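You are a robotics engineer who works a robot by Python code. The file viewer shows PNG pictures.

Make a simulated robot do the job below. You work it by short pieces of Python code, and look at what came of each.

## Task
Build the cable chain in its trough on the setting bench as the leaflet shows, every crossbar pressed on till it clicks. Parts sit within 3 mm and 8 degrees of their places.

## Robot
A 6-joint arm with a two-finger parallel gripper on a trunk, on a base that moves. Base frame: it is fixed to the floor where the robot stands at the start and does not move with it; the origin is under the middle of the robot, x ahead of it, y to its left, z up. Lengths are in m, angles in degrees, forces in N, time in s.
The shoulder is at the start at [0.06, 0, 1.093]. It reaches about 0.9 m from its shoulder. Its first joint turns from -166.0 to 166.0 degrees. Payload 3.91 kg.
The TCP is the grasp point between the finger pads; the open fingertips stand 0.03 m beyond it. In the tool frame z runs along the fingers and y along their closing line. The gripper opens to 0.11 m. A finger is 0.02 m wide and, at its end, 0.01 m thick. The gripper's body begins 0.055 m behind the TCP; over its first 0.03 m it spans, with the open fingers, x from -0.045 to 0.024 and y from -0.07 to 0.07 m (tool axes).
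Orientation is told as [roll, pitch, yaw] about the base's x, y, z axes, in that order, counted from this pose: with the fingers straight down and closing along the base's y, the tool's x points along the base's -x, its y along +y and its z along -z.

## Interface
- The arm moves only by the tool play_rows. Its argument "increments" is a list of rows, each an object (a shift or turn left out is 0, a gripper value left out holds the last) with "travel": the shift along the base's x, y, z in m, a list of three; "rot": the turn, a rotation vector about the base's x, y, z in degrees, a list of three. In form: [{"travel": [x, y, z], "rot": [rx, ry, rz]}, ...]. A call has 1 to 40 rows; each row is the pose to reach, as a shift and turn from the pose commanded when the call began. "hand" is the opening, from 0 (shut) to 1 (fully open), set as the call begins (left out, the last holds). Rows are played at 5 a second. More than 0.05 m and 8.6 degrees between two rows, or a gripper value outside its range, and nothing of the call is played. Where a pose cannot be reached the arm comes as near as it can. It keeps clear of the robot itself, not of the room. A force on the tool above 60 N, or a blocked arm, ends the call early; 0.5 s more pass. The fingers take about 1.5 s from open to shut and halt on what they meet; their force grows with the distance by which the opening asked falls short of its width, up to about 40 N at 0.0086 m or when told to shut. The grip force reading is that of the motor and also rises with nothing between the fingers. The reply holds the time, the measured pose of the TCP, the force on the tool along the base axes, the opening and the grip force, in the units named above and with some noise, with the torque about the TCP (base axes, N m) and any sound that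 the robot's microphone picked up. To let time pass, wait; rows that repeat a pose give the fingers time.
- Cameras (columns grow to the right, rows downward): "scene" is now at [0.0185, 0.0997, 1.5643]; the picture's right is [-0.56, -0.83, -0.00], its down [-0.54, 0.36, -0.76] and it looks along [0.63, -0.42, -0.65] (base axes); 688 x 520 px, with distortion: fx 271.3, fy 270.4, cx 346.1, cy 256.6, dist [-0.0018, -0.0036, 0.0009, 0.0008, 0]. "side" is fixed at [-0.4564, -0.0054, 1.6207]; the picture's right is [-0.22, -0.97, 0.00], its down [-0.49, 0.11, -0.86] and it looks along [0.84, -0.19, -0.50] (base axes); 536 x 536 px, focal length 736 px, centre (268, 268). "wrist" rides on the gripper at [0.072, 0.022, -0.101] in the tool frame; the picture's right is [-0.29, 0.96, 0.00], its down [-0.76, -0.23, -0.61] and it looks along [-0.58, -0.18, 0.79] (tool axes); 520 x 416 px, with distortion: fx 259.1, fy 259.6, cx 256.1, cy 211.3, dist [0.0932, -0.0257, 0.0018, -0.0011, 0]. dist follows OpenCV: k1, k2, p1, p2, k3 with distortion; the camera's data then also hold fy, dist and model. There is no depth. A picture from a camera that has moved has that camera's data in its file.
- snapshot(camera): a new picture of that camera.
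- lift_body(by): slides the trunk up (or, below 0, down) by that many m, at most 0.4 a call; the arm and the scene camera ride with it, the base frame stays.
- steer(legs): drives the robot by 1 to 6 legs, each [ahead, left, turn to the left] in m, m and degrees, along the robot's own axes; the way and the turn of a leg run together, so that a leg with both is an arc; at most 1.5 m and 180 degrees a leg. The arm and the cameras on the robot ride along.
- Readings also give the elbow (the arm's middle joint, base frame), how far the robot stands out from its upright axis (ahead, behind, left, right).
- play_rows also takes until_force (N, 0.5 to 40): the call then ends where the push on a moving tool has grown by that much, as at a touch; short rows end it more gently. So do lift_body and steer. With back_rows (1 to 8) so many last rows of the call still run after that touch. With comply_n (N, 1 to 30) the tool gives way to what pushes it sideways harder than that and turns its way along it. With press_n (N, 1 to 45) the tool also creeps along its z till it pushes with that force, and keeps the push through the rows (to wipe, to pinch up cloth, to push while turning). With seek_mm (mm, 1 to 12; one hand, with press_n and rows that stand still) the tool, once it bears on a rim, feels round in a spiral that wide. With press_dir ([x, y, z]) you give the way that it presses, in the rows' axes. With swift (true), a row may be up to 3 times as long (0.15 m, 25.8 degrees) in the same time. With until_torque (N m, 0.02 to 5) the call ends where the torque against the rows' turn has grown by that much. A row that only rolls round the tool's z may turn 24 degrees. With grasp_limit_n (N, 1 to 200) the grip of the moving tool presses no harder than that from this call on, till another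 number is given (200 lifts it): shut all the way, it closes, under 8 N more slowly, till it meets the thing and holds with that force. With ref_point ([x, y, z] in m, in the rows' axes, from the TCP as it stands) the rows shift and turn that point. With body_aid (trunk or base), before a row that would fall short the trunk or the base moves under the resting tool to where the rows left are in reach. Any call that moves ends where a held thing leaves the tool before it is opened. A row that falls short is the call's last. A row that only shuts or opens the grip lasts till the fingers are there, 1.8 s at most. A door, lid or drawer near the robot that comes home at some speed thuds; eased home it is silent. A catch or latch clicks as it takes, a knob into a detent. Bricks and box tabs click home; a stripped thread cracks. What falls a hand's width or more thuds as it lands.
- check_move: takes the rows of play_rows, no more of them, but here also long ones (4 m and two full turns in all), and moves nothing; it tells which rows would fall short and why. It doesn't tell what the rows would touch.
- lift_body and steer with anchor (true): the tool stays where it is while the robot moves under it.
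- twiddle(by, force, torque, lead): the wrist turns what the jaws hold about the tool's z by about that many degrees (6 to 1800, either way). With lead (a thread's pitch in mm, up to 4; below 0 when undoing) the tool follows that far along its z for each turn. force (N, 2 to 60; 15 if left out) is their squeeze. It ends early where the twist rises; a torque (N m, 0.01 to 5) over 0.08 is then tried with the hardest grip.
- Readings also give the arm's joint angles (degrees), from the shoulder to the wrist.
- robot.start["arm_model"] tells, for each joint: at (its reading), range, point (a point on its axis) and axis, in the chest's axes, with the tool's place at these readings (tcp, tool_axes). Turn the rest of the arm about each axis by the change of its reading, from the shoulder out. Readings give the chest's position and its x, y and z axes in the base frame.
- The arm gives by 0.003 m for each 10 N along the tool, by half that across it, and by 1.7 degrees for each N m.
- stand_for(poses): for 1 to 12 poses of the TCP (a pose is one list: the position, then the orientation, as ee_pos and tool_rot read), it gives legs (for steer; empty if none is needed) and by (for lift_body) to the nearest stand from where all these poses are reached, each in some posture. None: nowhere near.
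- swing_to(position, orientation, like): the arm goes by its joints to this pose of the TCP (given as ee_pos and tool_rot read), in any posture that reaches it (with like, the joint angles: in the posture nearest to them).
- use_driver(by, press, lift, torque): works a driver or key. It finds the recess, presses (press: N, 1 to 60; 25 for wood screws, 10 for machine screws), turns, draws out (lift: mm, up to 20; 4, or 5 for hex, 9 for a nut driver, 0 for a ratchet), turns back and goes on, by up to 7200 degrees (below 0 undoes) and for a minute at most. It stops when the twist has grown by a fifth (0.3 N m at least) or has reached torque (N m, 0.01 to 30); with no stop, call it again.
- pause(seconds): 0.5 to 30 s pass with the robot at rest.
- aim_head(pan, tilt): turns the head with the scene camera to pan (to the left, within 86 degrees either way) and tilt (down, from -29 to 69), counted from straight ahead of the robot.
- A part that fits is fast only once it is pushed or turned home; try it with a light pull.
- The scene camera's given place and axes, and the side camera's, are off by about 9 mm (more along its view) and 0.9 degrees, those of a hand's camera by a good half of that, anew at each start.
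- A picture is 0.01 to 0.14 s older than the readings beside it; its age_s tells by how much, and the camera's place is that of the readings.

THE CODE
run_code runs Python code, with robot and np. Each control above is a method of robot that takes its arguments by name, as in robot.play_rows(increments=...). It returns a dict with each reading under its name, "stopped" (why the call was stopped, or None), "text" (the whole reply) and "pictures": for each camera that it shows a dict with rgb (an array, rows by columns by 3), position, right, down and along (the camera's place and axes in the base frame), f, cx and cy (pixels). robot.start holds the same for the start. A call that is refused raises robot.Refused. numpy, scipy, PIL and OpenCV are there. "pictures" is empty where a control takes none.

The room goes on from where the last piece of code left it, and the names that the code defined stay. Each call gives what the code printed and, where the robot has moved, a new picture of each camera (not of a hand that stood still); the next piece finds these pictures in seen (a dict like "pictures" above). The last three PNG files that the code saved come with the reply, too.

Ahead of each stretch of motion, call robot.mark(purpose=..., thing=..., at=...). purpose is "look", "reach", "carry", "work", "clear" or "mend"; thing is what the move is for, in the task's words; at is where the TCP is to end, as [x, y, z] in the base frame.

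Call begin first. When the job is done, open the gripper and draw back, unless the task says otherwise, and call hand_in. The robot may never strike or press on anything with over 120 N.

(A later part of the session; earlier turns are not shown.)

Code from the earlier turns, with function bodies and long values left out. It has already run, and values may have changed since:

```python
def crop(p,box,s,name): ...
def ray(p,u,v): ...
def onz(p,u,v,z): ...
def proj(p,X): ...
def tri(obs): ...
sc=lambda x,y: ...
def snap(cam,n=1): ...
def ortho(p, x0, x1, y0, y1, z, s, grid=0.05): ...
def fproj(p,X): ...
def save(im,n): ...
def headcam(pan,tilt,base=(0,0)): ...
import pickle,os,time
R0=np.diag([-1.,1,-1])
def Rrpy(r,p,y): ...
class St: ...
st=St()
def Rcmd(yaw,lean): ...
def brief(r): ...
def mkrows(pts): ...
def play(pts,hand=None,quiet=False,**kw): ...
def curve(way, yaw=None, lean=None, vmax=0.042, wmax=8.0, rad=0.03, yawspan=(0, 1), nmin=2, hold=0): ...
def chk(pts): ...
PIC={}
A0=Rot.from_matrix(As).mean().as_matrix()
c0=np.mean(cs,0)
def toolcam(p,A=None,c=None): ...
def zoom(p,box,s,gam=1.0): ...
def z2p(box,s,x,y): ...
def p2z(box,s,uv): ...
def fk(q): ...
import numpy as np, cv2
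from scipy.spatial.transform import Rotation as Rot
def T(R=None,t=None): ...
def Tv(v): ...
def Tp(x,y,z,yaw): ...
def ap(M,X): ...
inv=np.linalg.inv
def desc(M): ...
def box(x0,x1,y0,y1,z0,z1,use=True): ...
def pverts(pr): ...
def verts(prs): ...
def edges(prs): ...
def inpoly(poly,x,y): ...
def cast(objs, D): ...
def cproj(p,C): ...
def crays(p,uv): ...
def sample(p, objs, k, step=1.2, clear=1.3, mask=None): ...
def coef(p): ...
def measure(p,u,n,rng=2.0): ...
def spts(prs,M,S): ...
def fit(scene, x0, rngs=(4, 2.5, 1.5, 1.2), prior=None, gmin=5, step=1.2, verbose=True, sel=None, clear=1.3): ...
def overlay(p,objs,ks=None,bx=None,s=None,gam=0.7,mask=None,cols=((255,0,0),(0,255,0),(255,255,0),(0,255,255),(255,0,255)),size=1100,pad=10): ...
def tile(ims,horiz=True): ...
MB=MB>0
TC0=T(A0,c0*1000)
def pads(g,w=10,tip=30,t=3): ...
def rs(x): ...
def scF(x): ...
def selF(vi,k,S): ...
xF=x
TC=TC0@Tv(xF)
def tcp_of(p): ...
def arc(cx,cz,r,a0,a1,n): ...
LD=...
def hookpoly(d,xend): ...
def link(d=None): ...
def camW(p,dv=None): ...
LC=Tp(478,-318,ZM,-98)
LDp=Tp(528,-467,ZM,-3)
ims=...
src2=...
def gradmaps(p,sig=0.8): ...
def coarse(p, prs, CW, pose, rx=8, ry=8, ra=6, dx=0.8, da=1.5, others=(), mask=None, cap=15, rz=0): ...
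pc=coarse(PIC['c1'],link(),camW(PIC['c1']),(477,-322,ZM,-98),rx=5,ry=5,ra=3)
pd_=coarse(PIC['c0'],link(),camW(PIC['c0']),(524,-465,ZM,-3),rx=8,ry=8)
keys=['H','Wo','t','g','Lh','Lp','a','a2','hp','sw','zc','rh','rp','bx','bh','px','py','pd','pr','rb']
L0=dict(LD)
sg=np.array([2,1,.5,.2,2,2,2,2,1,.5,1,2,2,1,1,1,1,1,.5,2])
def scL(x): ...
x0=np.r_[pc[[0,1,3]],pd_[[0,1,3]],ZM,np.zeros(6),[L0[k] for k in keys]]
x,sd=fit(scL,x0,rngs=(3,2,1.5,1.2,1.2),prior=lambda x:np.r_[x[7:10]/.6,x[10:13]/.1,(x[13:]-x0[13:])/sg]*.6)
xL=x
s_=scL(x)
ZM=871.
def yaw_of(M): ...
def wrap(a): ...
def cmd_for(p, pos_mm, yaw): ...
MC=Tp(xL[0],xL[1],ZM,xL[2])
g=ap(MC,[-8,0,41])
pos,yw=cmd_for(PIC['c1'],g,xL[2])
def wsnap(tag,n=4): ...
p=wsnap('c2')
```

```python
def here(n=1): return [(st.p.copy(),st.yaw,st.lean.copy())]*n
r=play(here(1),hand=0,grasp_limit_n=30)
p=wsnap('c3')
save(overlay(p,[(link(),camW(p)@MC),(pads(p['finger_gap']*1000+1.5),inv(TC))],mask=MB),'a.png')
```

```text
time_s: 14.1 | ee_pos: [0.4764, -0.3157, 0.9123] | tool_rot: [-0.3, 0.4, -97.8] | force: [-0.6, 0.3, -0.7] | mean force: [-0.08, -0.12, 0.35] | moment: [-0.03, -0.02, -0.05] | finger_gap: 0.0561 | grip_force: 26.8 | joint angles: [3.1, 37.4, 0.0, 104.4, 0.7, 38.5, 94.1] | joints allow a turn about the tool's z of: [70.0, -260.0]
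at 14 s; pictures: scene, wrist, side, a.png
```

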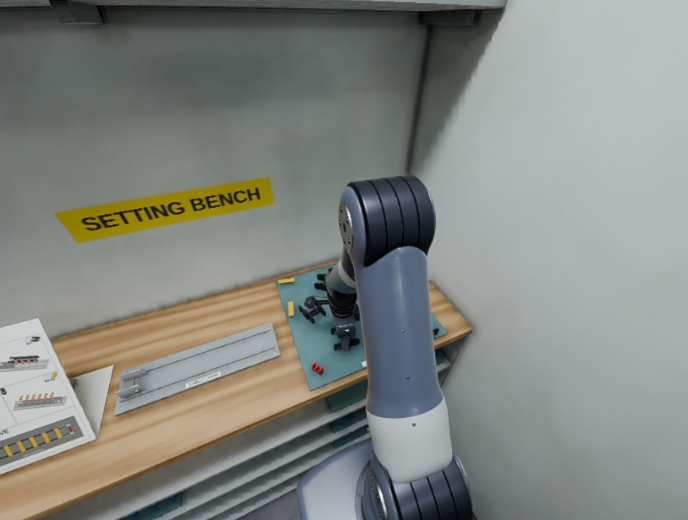

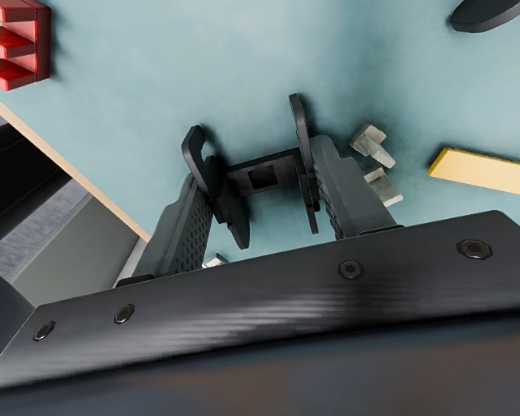

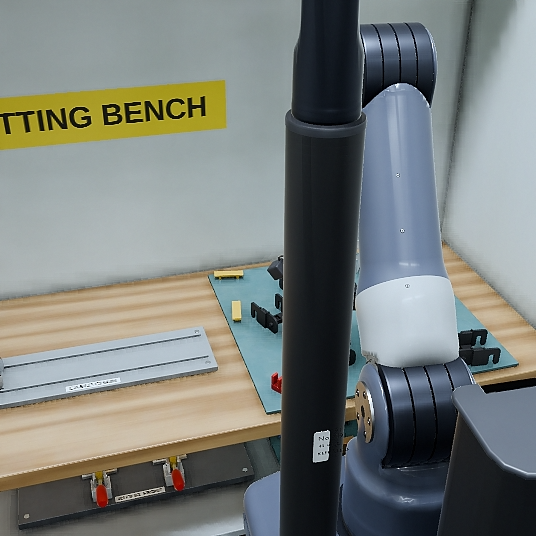

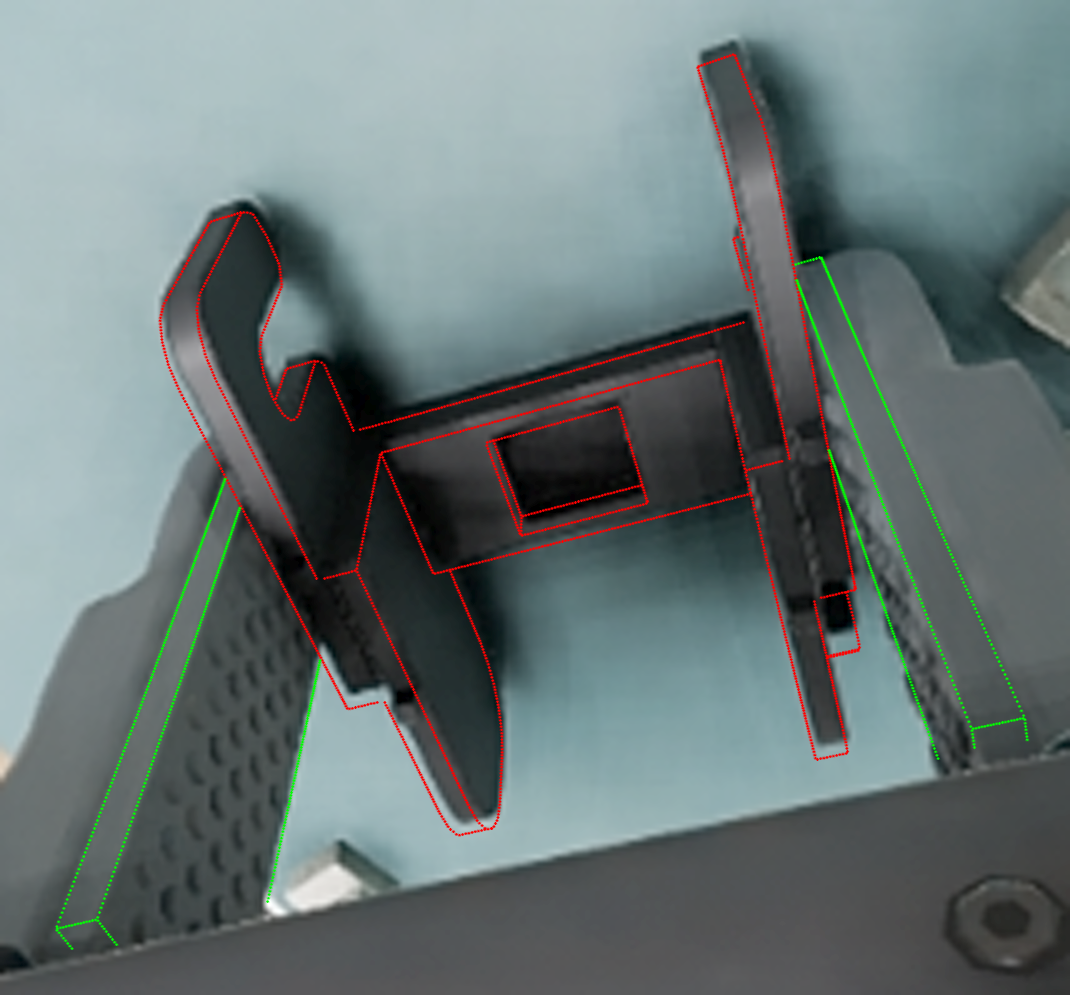

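```python
def pads2(g,w=10,tip=30,t=3,spl=0.,dy=0):
    o=[]
    for s in(1,-1):
        poly=np.array([[s*(g/2-70*spl),-40],[s*(g/2-70*spl+t),-40],[s*(g/2+t),tip],[s*g/2,tip]],float)
        o.append((poly,'x',-w,w,True))
    return o
FT=('start','t0','c0','c1','c2')
def scF(x): return [(PIC[t],[(pads2(PIC[t]['finger_gap']*1000+x[7],x[6],spl=np.radians(x[8])),inv(TC0@Tv(x)))]+([(link(),camW(PIC[t])@MC)] if t=='c2' else []),[0],MB) for t in FT]
def selF(vi,k,S): return np.abs(S['X'][:,1])<PIC[FT[vi]]['finger_gap']*500+1.6
for sgap,sspl in((.5,.01),(.5,1),(.01,1)):
    x,sd=fit(scF,np.r_[xF[:7],0.7,0],rngs=(2,1.5,1.2),sel=selF,prior=lambda x:np.r_[x[3:6]/0.5*.5,(x[6]-10)/.3*.5,x[7]/sgap*.5,x[8]/sspl*.5]);print(x.round(2),sd.round(2),desc(TC0@Tv(x)))
def fingermask(p,grow=2):
    # everything of the hand in the wrist picture
    g=float(p['finger_gap'])*1000;m=MB.astype(np.uint8).copy()
    for s in(1,-1):
        X=np.array([[a,s*(g/2+b),c] for a in(-10,10) for b,c in((0,30),(9,30),(12,15),(19,5),(28,-40),(0,-40))])
        cv2.fillConvexPoly(m,cv2.convexHull(cproj(p,ap(inv(TC),X)).astype(np.int32)),0)
    return cv2.erode(m,np.ones((2*grow+1,)*2,np.uint8))>0
def fingers(p):
    g=float(p['finger_gap'])*1000
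    return ([(np.array([[s*g/2,-45],[s*(g/2+28),-45],[s*(g/2+18),4],[s*(g/2+12),10],[s*(g/2+10),27],[s*(g/2+7),30.3],[s*g/2,30.3]],float),'x',-10.3,10.3,False) for s in(1,-1)],inv(TC))
p=PIC['c2'];f=fingers(p);save(overlay(p,[([a[:4]+(True,) for a in f[0]],f[1])],mask=MB),'a.png')
```

```text
fit: v0k0 n401 0.26 v1k0 n359 0.18 v2k0 n367 0.18 v3k0 n359 0.25 v4k0 n280 0.35
[-0.76  1.52  5.76 -0.4  -0.19  0.26  9.78  1.43 -0.  ] [0.1  0.12 0.15 0.05 0.04 0.03 0.02 0.11 0.01] [ 66.99  19.71 -97.61 -37.8   -0.07 107.19]
fit: v0k0 n400 0.27 v1k0 n359 0.19 v2k0 n368 0.18 v3k0 n358 0.27 v4k0 n280 0.37
[-0.72  2.13  5.56 -0.19 -0.2   0.26  9.78  1.62  0.18] [0.1  0.28 0.16 0.11 0.04 0.03 0.02 0.13 0.08] [ 66.62  19.64 -98.14 -37.59  -0.09 107.2 ]
fit: v0k0 n411 0.28 v1k0 n372 0.20 v2k0 n378 0.19 v3k0 n363 0.34 v4k0 n285 0.34
[-0.6  -0.96  7.41 -1.26 -0.22  0.34  9.73  0.   -0.72] [0.1  0.29 0.07 0.12 0.04 0.03 0.02 0.01 0.08] [ 67.86  20.13 -94.79 -38.65  -0.05 107.28]
at 14 s; pictures: a.png
```

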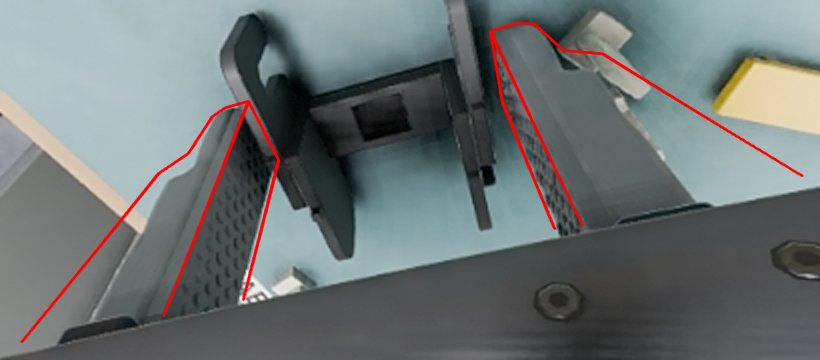

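```python
def fingers(p):
    g=float(p['finger_gap'])*1000+0.6
    return ([(np.array([[s*g/2,-45],[s*(g/2+17),-45],[s*(g/2+16),8],[s*(g/2+11),13],[s*(g/2+10),27],[s*(g/2+7),30.3],[s*g/2,30.3]],float),'x',-10.3,10.3,False) for s in(1,-1)],inv(TC))
def calp(p,CW=None):
    # picture dict with the calibrated pose (m)
    W=inv(camW(p) if CW is None else CW);q={k:v for k,v in p.items() if not k.startswith('_')};q.update(position=W[:3,3]/1000,right=W[:3,0],down=W[:3,1],along=W[:3,2]);return q
save(ortho(calp(PIC['t0']),0.44,0.66,-0.2,0.05,0.872,4500,0.02),'a.png')
S3=snap('scene',6);save(ortho(S3,0.42,0.68,-0.25,0.35,0.872,2200,0.02),'b.png')
D3=snap('side',6);save(ortho(D3,0.42,0.68,-0.25,0.35,0.872,2200,0.02),'c.png')
```

```text
at 14 s; pictures: a.png, b.png, c.png
```

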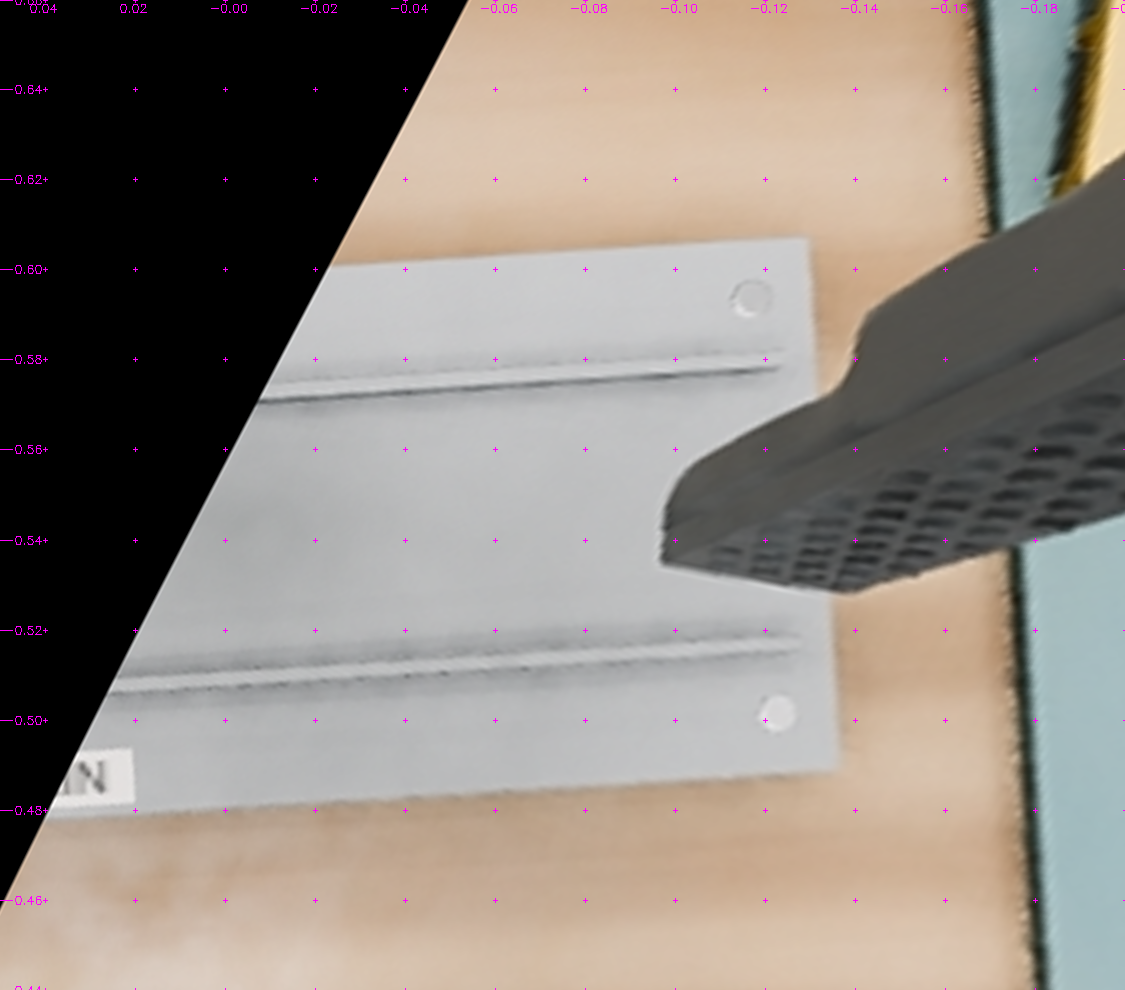

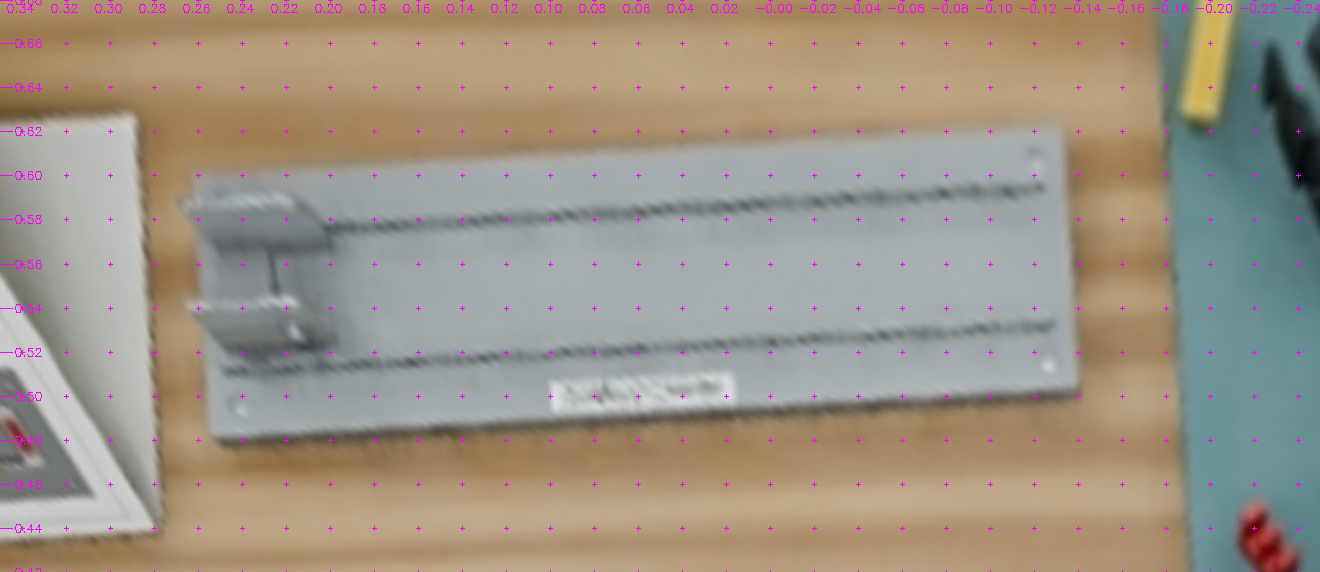

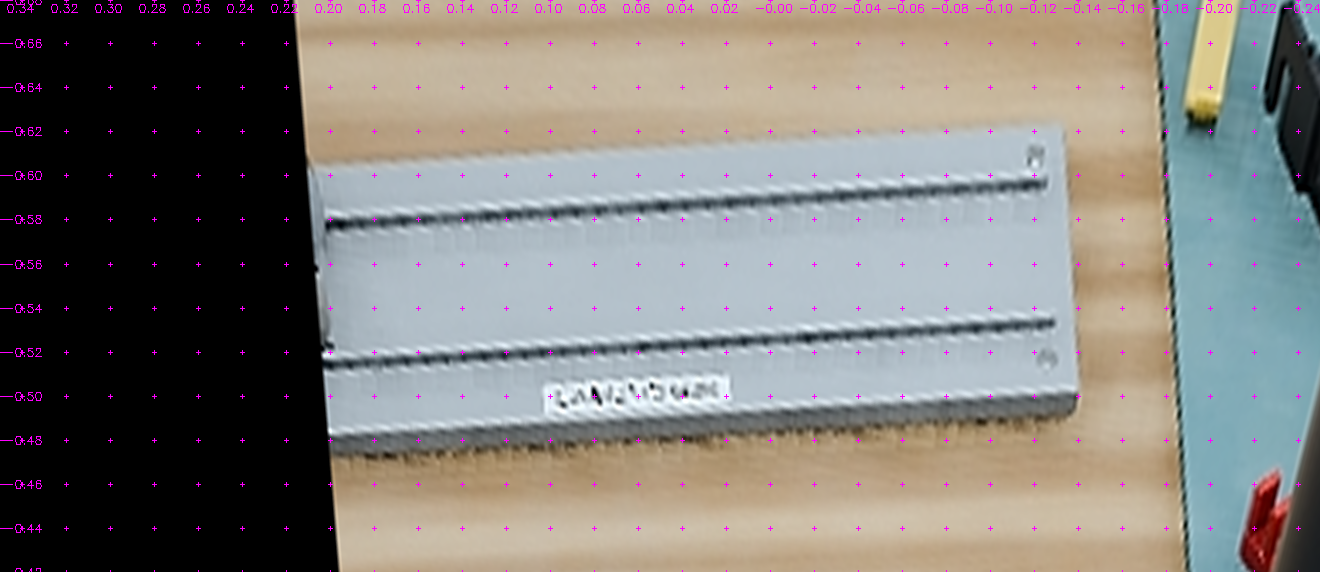

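```python
robot.mark(purpose="carry",thing="first chain link",at=[0.5305,0.19,0.975])
pts=curve([st.p+[0,0,0.075],[0.5305,0.19,0.975]],yaw=-86.6,rad=0.045,yawspan=(0.2,0.9),hold=1);print(len(pts),chk(pts))
r=play(pts)
p=wsnap('p1a')
save(zoom(p,(150,0,380,260),5,0.8),'a.png')
```

```text
19 True
time_s: 18.6 | ee_pos: [0.5318, 0.1904, 0.9749] | tool_rot: [-0.1, 0.2, -86.8] | force: [0.4, 0.5, -0.4] | moment: [0.02, 0.02, 0.03] | finger_gap: 0.0561 | grip_force: 26.8 | joint angles: [-48.1, 67.0, 0.0, 31.9, 0.3, 81.0, 134.6] | joints allow a turn about the tool's z of: [30.0, -300.0]
at 19 s; pictures: scene, wrist, side, a.png
```

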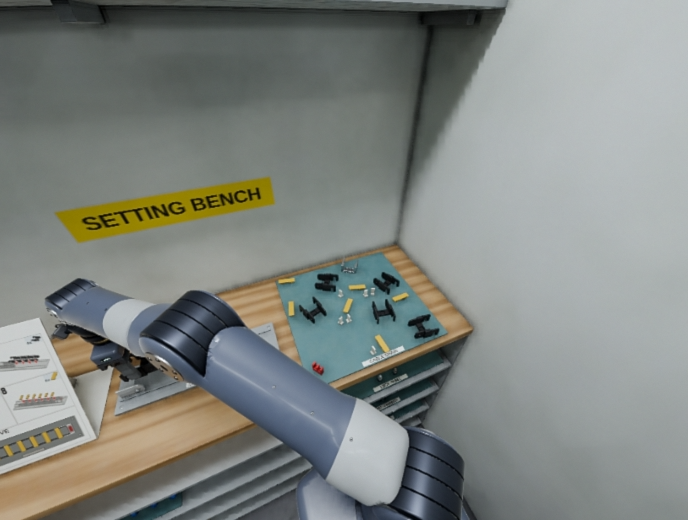

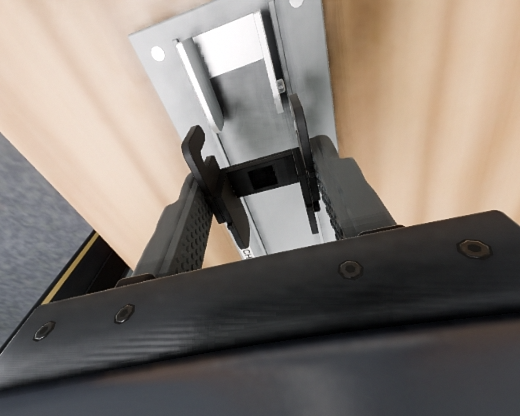

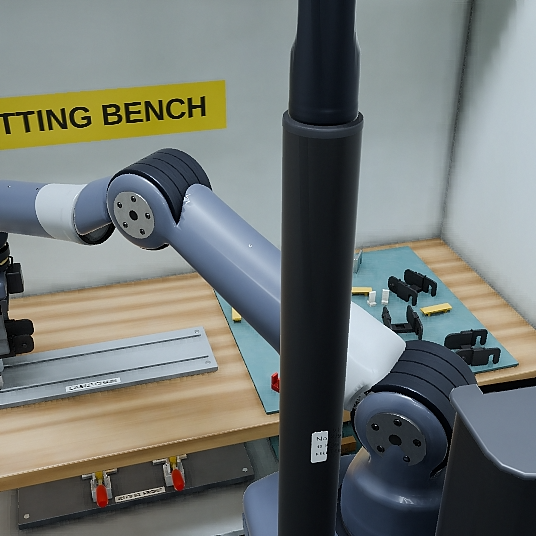

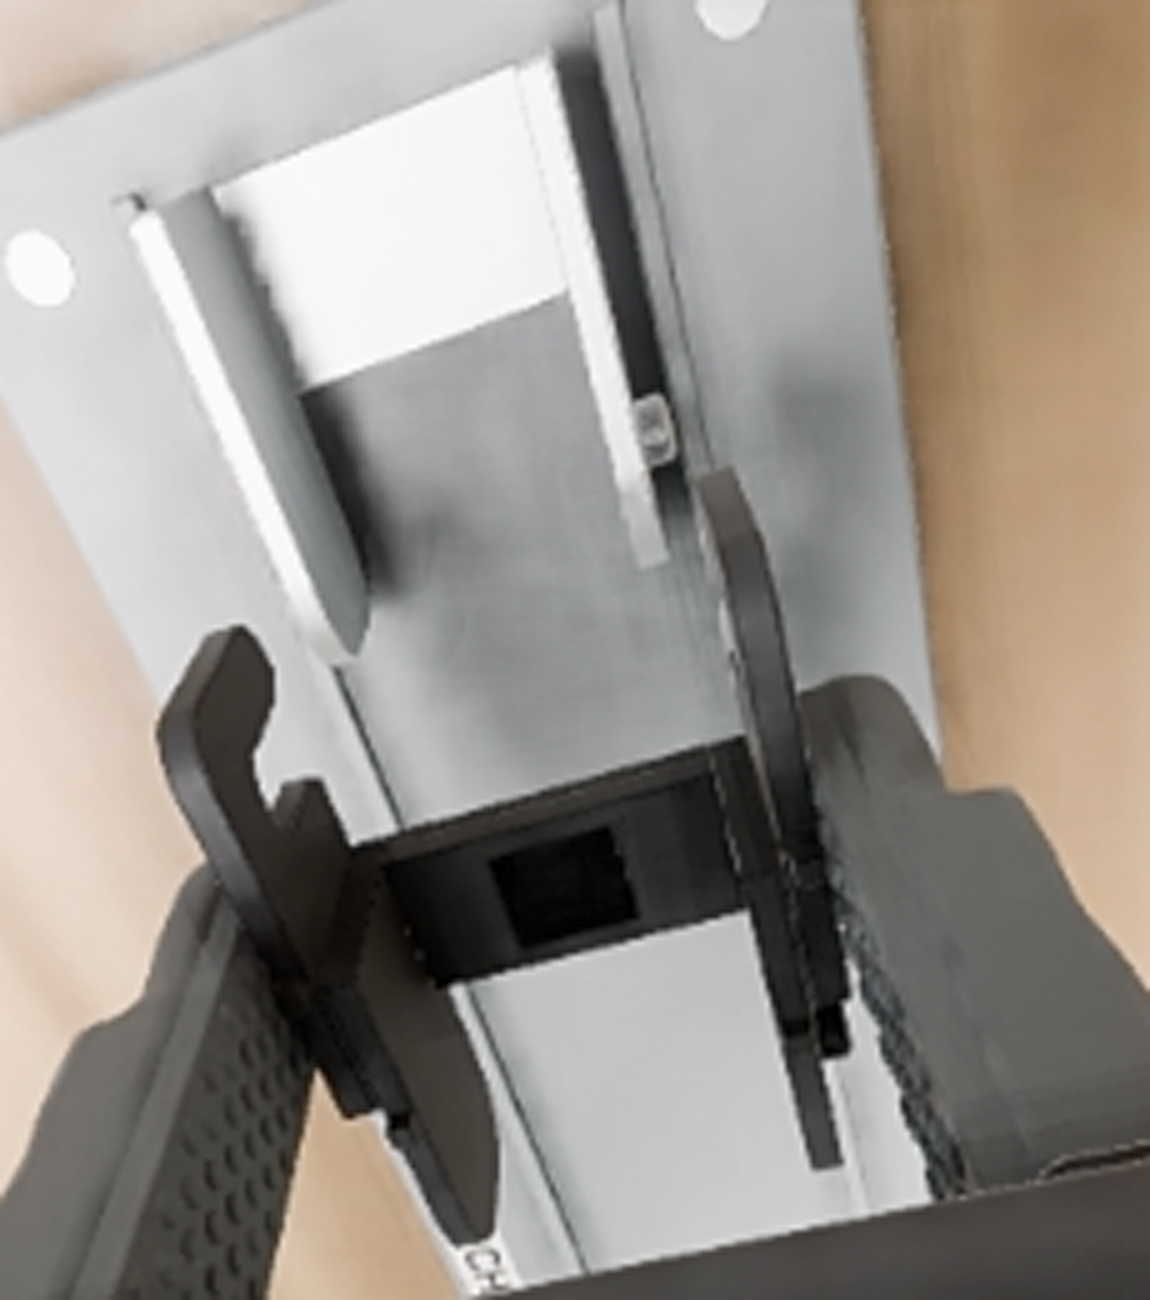

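```python
LD.update(xp=22.5,zp=15,pl=3.5,nw=1.5,nh=1.5)
def pinpoly(d,x0,Lp): 
    rp=d['rp'];H=d['H'];return np.array([[x0,0]]+arc(Lp-rp,rp,rp,-90,0,6)+arc(Lp-rp,H-rp,rp,0,90,6)+[[x0,H]],float)
def link(d=None):
    d=LD if d is None else d;H=d['H'];Wo=d['Wo'];t=d['t'];Wi=Wo-t-d['g']
    pin=pinpoly(d,-d['a2'],d['Lp']);cyl=np.array(arc(d['xp'],d['zp'],d['pr'],0,330,12));o=[];hk=hookpoly(d,d['a'])
    for s in(1,-1):
        o+=[(hk,'y',min(s*Wo,s*(Wo-t)),max(s*Wo,s*(Wo-t)),True),(pin,'y',min(s*Wi,s*(Wi-t)),max(s*Wi,s*(Wi-t)),True),(cyl,'y',min(s*Wi,s*(Wi+d['pl'])),max(s*Wi,s*(Wi+d['pl'])),True)]
        o+=[box(-d['a2'],d['a'],s*Wi,s*(Wo-t),0,H,False)]
        o+=[box(-d['bx'],d['bx'],s*d['py'],s*(Wi-t),0,d['bh'])]
        o+=[box(s*d['px'],s*d['bx'],-d['py'],d['py'],0,d['bh'])]
        o+=[box(-9-d['nw'],-9,s*Wo,s*(Wo-t),H-1,H+d['nh'],False),box(9,9+d['nw'],s*Wi,s*(Wi-t),H-1,H+d['nh'],False)]
    o+=[box(-d['px'],d['px'],-d['py'],d['py'],0,d['bh']-d['pd'])]
    return o
keys=['H','Wo','t','g','Lh','Lp','a','a2','hp','sw','zc','rh','rp','bx','bh','px','py','pd','pr','rb','xp','zp','pl','ch']
L0=dict(LD);sg=np.array([2,.3,.5,.2,2,2,2,2,1,.5,1,2,2,1,1,1,1,1,.5,2,2,1,1,1]);L0['Wo']=27.9
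G0=inv(tcp_of(PIC['c2']))@MC   # tool <- link
def scL(x):
    d=dict(L0);d.update(zip(keys,x[31:]));m=link(d);MC=Tp(x[0],x[1],x[6],x[2]);MD=Tp(x[3],x[4],x[6],x[5]);o=[]
    for i,t in enumerate(('c0','c1','c2')):
        C=camW(PIC[t],x[7+6*i:13+6*i]);p=PIC[t]
        o.append((p,[(m,C@MC),(m,C@MD),fingers(p)],[0,1] if i==0 else [0],MB))
    p=PIC['p1a'];o.append((p,[(m,inv(TC)@G0@Tv(x[25:31])),fingers(p)],[0],MB))
    return o
x0=np.r_[xL[:7],np.zeros(24),[L0[k] for k in keys]];ps=np.tile([.6,.6,.6,.12,.12,.12],3)
t0=time.time()
x,sd=fit(scL,x0,rngs=(2.5,1.5,1.2),step=1.5,prior=lambda x:np.r_[x[7:25]/ps,x[25:31]/1,(x[31:]-x0[31:])/sg]*.6)
print(time.time()-t0);print(x[:31].round(2),sd[:31].round(2));print({k:(round(v,2),round(s,2)) for k,v,s in zip(keys,x[31:].tolist(),sd[31:].tolist())});xL2=x
print(desc(G0@Tv(x[25:31])))
s_=scL(x);save(overlay(*s_[2][:2],ks=[0]),'a.png');save(overlay(*s_[3][:2],ks=[0],gam=.5),'b.png')
```

```text
fit: v0k0 n351 0.31 v0k1 n305 0.16 v1k0 n513 0.29 v2k0 n596 0.29 v3k0 n628 0.26
6.10006308555603
[ 474.33 -323.85  -97.83  525.69 -464.59   -7.28  870.24    0.28    0.77    0.49   -0.02    0.08   -0.01    0.12   -0.15   -0.05    0.08   -0.      0.03   -0.14   -0.23
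   -0.44    0.04   -0.01   -0.02    0.01    0.64   -0.86    0.11   -0.12    0.27] [0.39 0.47 0.09 0.47 0.95 0.19 0.9  0.39 0.39 0.48 0.1  0.09 0.1  0.38 0.37 0.39 0.11 0.11 0.09 0.37 0.36 0.44 0.1  0.11 0.09 0.32 0.1  0.58 0.14 0.23 0.06]
{'H': (30.96, 0.19), 'Wo': (27.92, 0.12), 't': (3.68, 0.03), 'g': (0.68, 0.05), 'Lh': (38.3, 0.18), 'Lp': (36.24, 0.3), 'a': (7.7, 0.14), 'a2': (9.15, 0.11), 'hp': (24.66, 0.15), 'sw': (4.55, 0.1), 'zc': (15.68, 0.31), 'rh': (5.51, 0.4), 'rp': (10.43, 0.49), 'bx': (9.24, 0.06), 'bh': (7.41, 0.13), 'px': (6.51, 0.06), 'py': (7.63, 0.09), 'pd': (4.79, 0.32), 'pr': (3.72, 0.36), 'rb': (4.58, 0.36), 'xp': (23.03, 0.63), 'zp': (15.15, 0.58), 'pl': (4.15, 0.11), 'ch': (2.08, 0.28)}
[  -7.98    0.34   42.02 -179.67    0.02  179.91]
at 19 s; pictures: a.png, b.png
```

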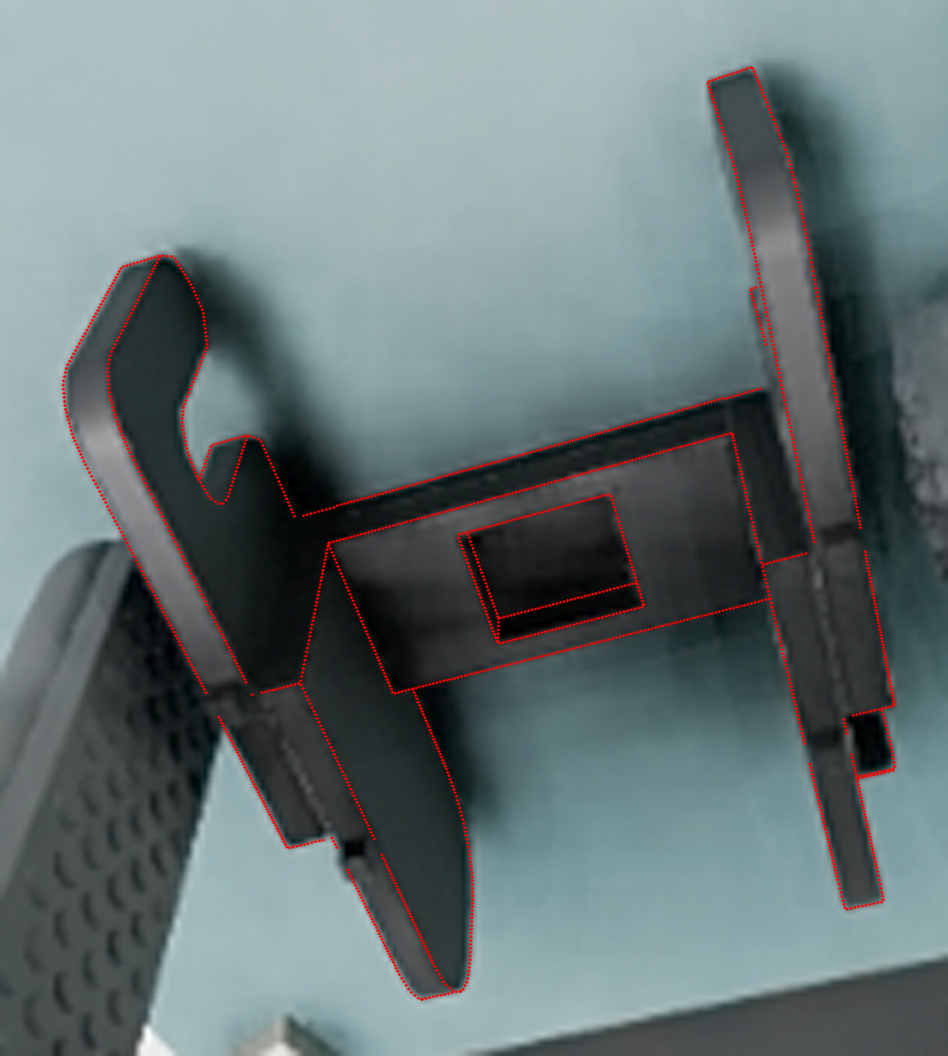

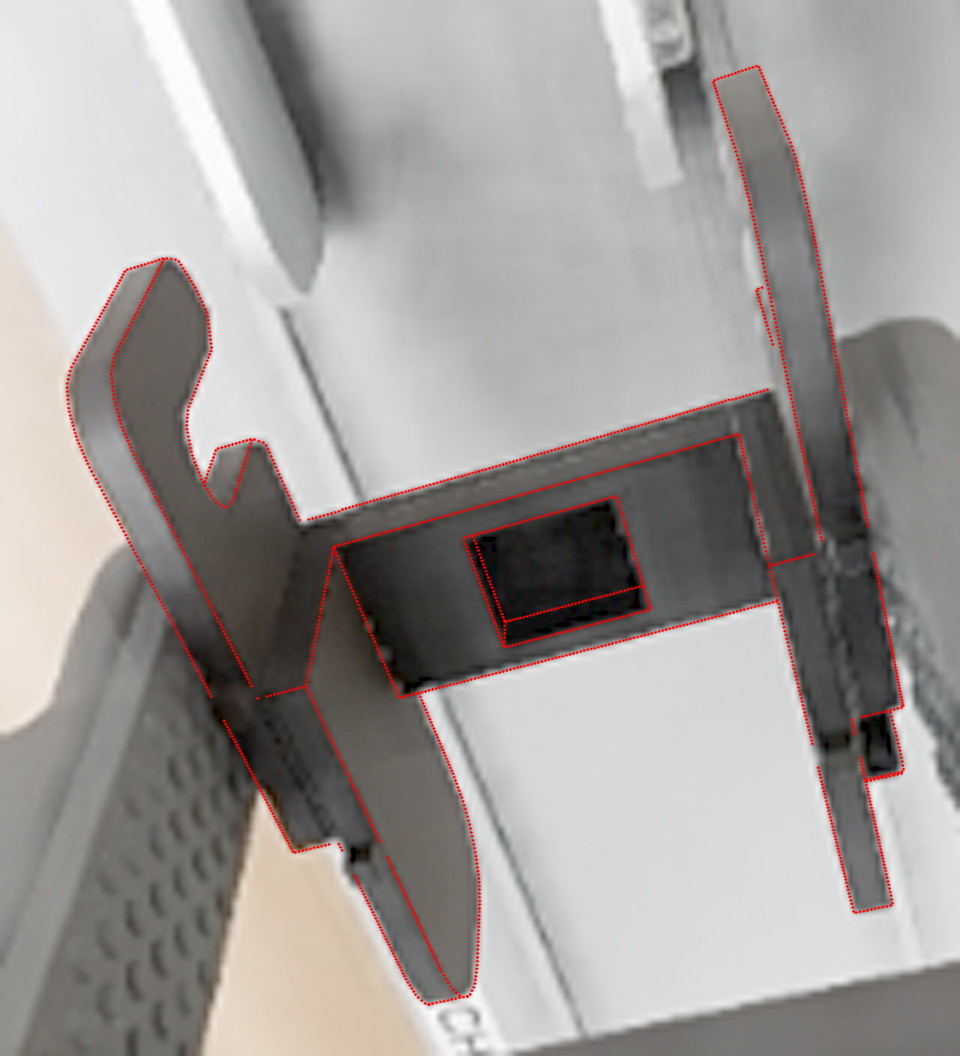

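```python
LD.update(zip(keys,xL2[31:]));GL=G0@Tv(xL2[25:31]);ZM=870.3
TD=dict(xa=50,xb=345,w=60,ri=30,rt=3,rh=3,ra=42,rb=338,bx=38,bf=12,fh=3,Wi=LD['Wo']-LD['t']-LD['g'],t=LD['t'],Lp=LD['Lp']-LD['xp'],H=LD['H'])
def trough(d=None):
    d=TD if d is None else d;o=[box(-d['xa'],d['xb'],-d['w'],d['w'],-6,0)];Wi=d['Wi'];t=d['t']
    dd=dict(LD);dd['H']=d['H'];pin=pinpoly(dd,-d['bx'],d['Lp']);cyl=np.array(arc(0,LD['zp'],LD['pr'],0,330,12))
    for s in(1,-1):
        o+=[box(-d['ra'],d['rb'],s*d['ri'],s*(d['ri']+d['rt']),0,d['rh']),(pin,'y',min(s*Wi,s*(Wi-t)),max(s*Wi,s*(Wi-t)),True),(cyl,'y',min(s*Wi,s*(Wi+LD['pl'])),max(s*Wi,s*(Wi+LD['pl'])),True)]
    o+=[box(-d['bx'],-d['bf'],-Wi+t,Wi-t,0,d['fh'])]
    return o
p=PIC['p1a'];q=calp(p)
print(onz(q,*z2p((150,0),5,655,430),0.874+0.015),onz(q,*z2p((150,0),5,150,215),0.874+0.031),onz(q,*z2p((150,0),5,535,60),0.874+0.031),onz(q,*z2p((150,0),5,305,390),0.877),onz(q,128,36,0.874))
held=(link(),inv(TC)@GL)
MT=Tp(527,212,874,-86.7)
save(overlay(p,[(trough(),camW(p)@MT),held,fingers(p)],ks=[0],bx=(120,0,350,260),s=5,mask=MB,gam=1.5),'a.png')
```

```text
[0.55317786 0.21580032 0.889     ] [0.50424456 0.25203155 0.905     ] [0.54697888 0.25472637 0.905     ] [0.50876685 0.22887077 0.877     ] [0.46678816 0.26085602 0.874     ]
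at 19 s; pictures: a.png
```

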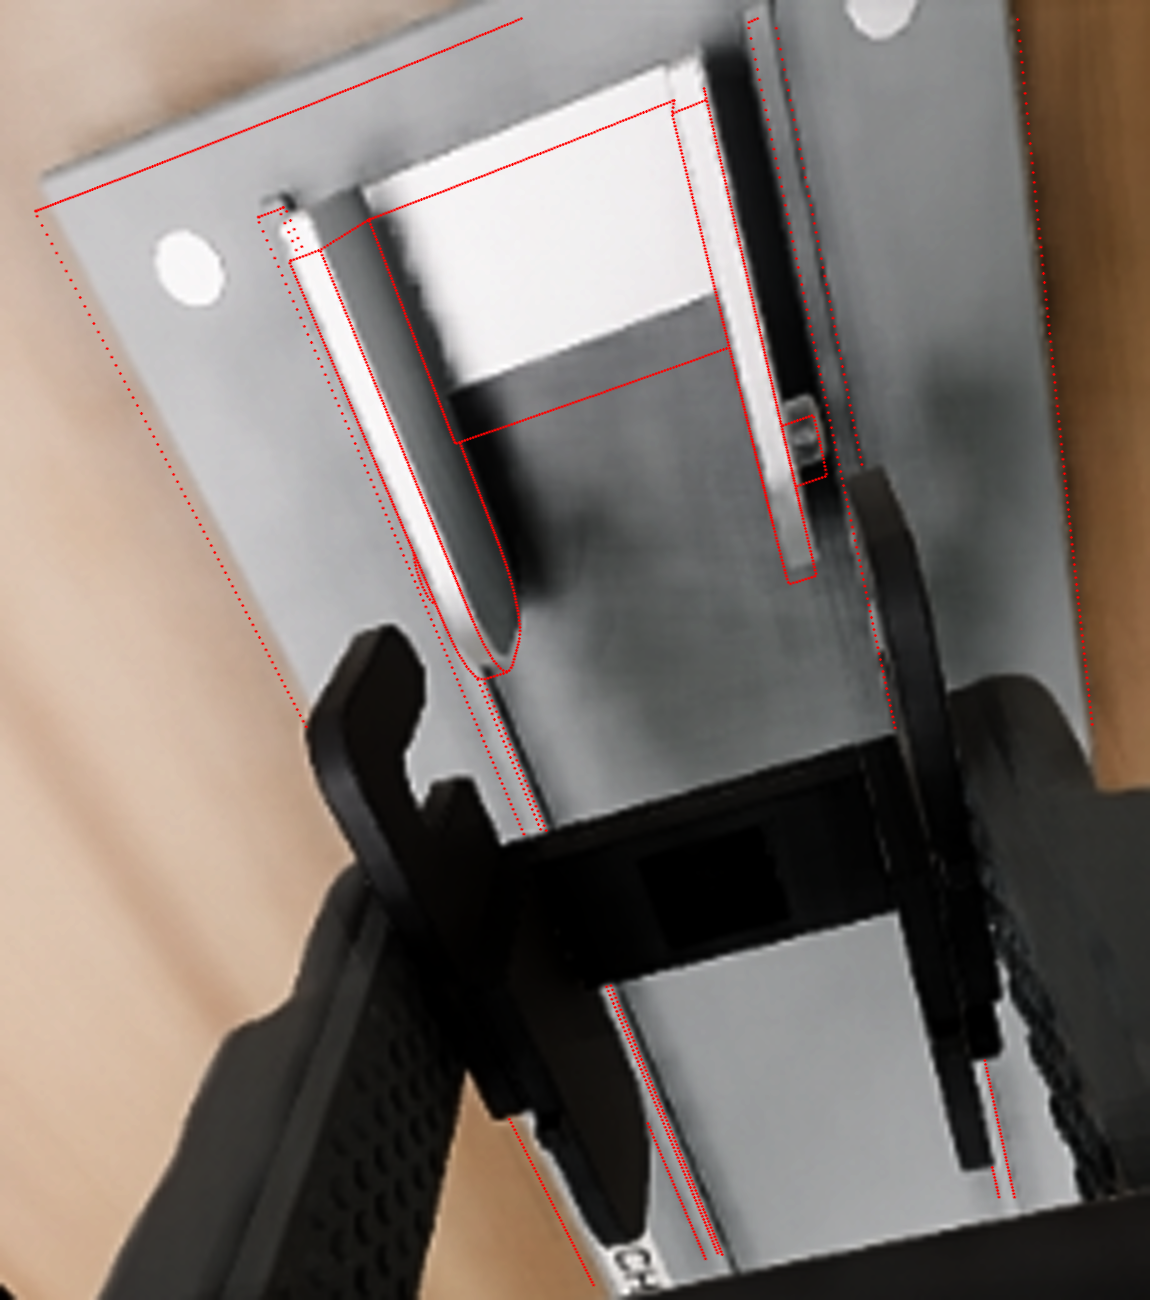

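```python
TD.update(xa=52,bx=41,bf=16,ra=41,ri=29.5,w=59)
tk=['xa','w','ri','rt','rh','bx','bf','Wi','Lp','H','t'];T0_=dict(TD);tsg=np.array([3,2,1,1,1,3,3,.15,.5,.7,.2])
def scT(x):
    d=dict(T0_);d.update(zip(tk,x[4:]));p=PIC['p1a']
    return [(p,[(trough(d),camW(p)@Tp(*x[:4])),held,fingers(p)],[0],MB)]
x0=np.r_[527,215.3,874,-86.7,[TD[k] for k in tk]]
x,sd=fit(scT,x0,rngs=(3,2,1.5,1.2),prior=lambda x:np.r_[(x[2]-874)/3,(x[4:]-x0[4:])/tsg]*.6)
print(x[:4].round(2),sd[:4].round(2));print({k:(round(v,2),round(s,2)) for k,v,s in zip(tk,x[4:].tolist(),sd[4:].tolist())});xT=x
save(overlay(*scT(x)[0][:2],ks=[0],bx=(160,0,310,140),s=8,mask=MB,gam=1.8),'a.png')
```

```text
fit: v0k0 n801 0.28
[527.52 214.56 874.5  -86.53] [0.11 0.27 1.02 0.03]
{'xa': (52.28, 0.32), 'w': (58.12, 0.3), 'ri': (28.87, 0.17), 'rt': (2.8, 0.11), 'rh': (5.13, 0.38), 'bx': (40.71, 0.38), 'bf': (15.68, 0.19), 'Wi': (23.5, 0.12), 'Lp': (13.35, 0.29), 'H': (31.46, 0.31), 't': (3.69, 0.06)}
at 19 s; pictures: a.png
```

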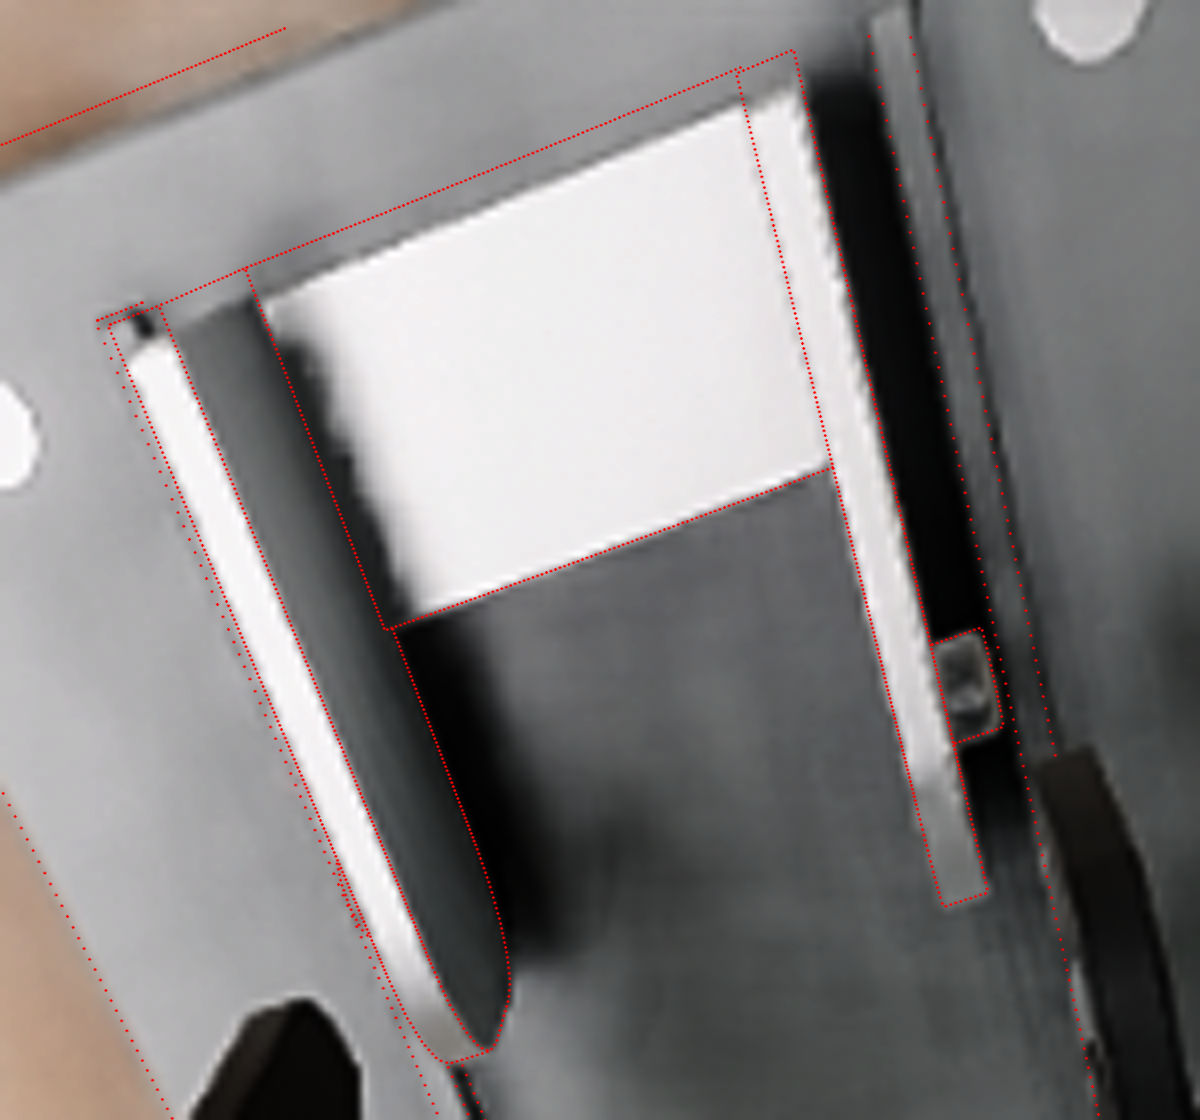

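```python
x0=xT.copy();x0[4+tk.index('xa')]=49;x0[4+tk.index('bx')]=38.2;xp_=np.r_[xT[:4],[T0_[k] for k in tk]];xp_[4]=49;xp_[4+tk.index('bx')]=38.2
x,sd=fit(scT,x0,rngs=(2,1.5,1.2),prior=lambda x:np.r_[(x[2]-874)/3,(x[4:]-xp_[4:])/tsg]*.6)
print(x[:4].round(2),sd[:4].round(2));print({k:(round(v,2),round(s,2)) for k,v,s in zip(tk,x[4:].tolist(),sd[4:].tolist())});xT=x
TD.update(zip(tk,x[4:]));MT=Tp(*x[:4])
def aim(p,G,Mgoal,tilt=False):
    # commanded pose that takes the held part (G: tool<-part) to Mgoal (world as seen in picture p)
    M=tcp_of(p);Mp=M@G;dR=Rot.from_matrix(Mgoal[:3,:3]@Mp[:3,:3].T).as_rotvec(degrees=True)
    rv=dR if tilt else np.array([0,0,dR[2]]);Rr=Rot.from_rotvec(np.radians(rv)).as_matrix()
    dt=Mgoal[:3,3]-Rr@(Mp[:3,3]-M[:3,3])-M[:3,3]
    print('shift mm',dt.round(2),'turn',dR.round(2))
    c=p['cmd'];return c[0]+dt/1000,c[1]+dR[2],c[2]+np.array([rv[0],rv[1],0])
pos,yw,ln=aim(PIC['p1a'],GL,MT@Tp(LD['hp'],0,35,0))
r=play(curve([pos],yaw=yw,vmax=0.012,hold=2))
p=wsnap('p1b')
def relfit(p,part,G,fixed,M0,rngs=(2.5,1.5,1.2),gs=(.5,.5,.5,.5,.5,.5),ms=(3,3,1,.15,.15,1),extra=(),mask=None,ks=(0,1),gmin=5,sel=None):
    C=camW(p);mask=MB if mask is None else mask
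    def sc(x): return [(p,[(part,inv(TC)@G@Tv(x[:6])),(fixed,C@M0@Tv(x[6:])),fingers(p)]+[(a,C@b) for a,b in extra],list(ks),mask)]
    x,sd=fit(sc,np.zeros(12),rngs=rngs,prior=lambda x:x/np.r_[gs,ms]*.6,gmin=gmin,sel=sel)
    G1=G@Tv(x[:6]);M1=M0@Tv(x[6:]);relfit.sc=sc(x)[0]
    print(' held',desc(G1),'d',x[:6].round(2),'sd',sd[:6].round(2));print(' fixed',desc(M1),'d',x[6:].round(2),'sd',sd[6:].round(2))
    print(' held in fixed frame',desc(inv(M1)@tcp_of(p)@G1))
    return G1,M1
G1,M1=relfit(p,link(),GL,trough(),MT)
save(overlay(*relfit.sc[:2],ks=[0,1],bx=(140,0,360,260),s=5,mask=MB,gam=1),'a.png')
```

```text
fit: v0k0 n892 0.27
[527.51 214.57 874.41 -86.53] [0.1  0.18 0.86 0.03]
{'xa': (49.94, 0.21), 'w': (58.15, 0.26), 'ri': (28.85, 0.15), 'rt': (2.81, 0.1), 'rh': (5.32, 0.33), 'bx': (38.67, 0.22), 'bf': (15.66, 0.15), 'Wi': (23.49, 0.1), 'Lp': (13.39, 0.29), 'H': (31.44, 0.3), 't': (3.66, 0.06)}
shift mm [ -3.76   7.62 -22.96] turn [-0.17  0.25  0.13]
time_s: 19.6 | ee_pos: [0.5274, 0.1962, 0.9519] | tool_rot: [-0.1, 0.3, -86.8] | force: [0.6, -0.1, -0.3] | mean force: [0.11, -0.34, -0.1] | moment: [0.08, 0.03, -0.03] | finger_gap: 0.0561 | grip_force: 27.2 | joint angles: [-48.8, 69.0, 0.0, 31.8, 0.4, 79.0, 135.3] | joints allow a turn about the tool's z of: [30.0, -300.0]
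fit: v0k0 n755 0.29 v0k1 n874 0.32
 held [  -7.99    0.36   42.05 -179.6     0.1   179.85] d [ 0.01  0.03 -0.03  0.07 -0.08  0.06] sd [0.06 0.06 0.1  0.12 0.18 0.05]
 fixed [526.81 214.08 873.88   0.09  -0.18 -86.49] d [ 0.44 -0.73 -0.53  0.09 -0.18  0.05] sd [0.03 0.03 0.12 0.07 0.09 0.03]
 held in fixed frame [24.67 -0.16 35.41  0.19  0.33 -0.14]
at 20 s; pictures: scene, wrist, side, a.png
```

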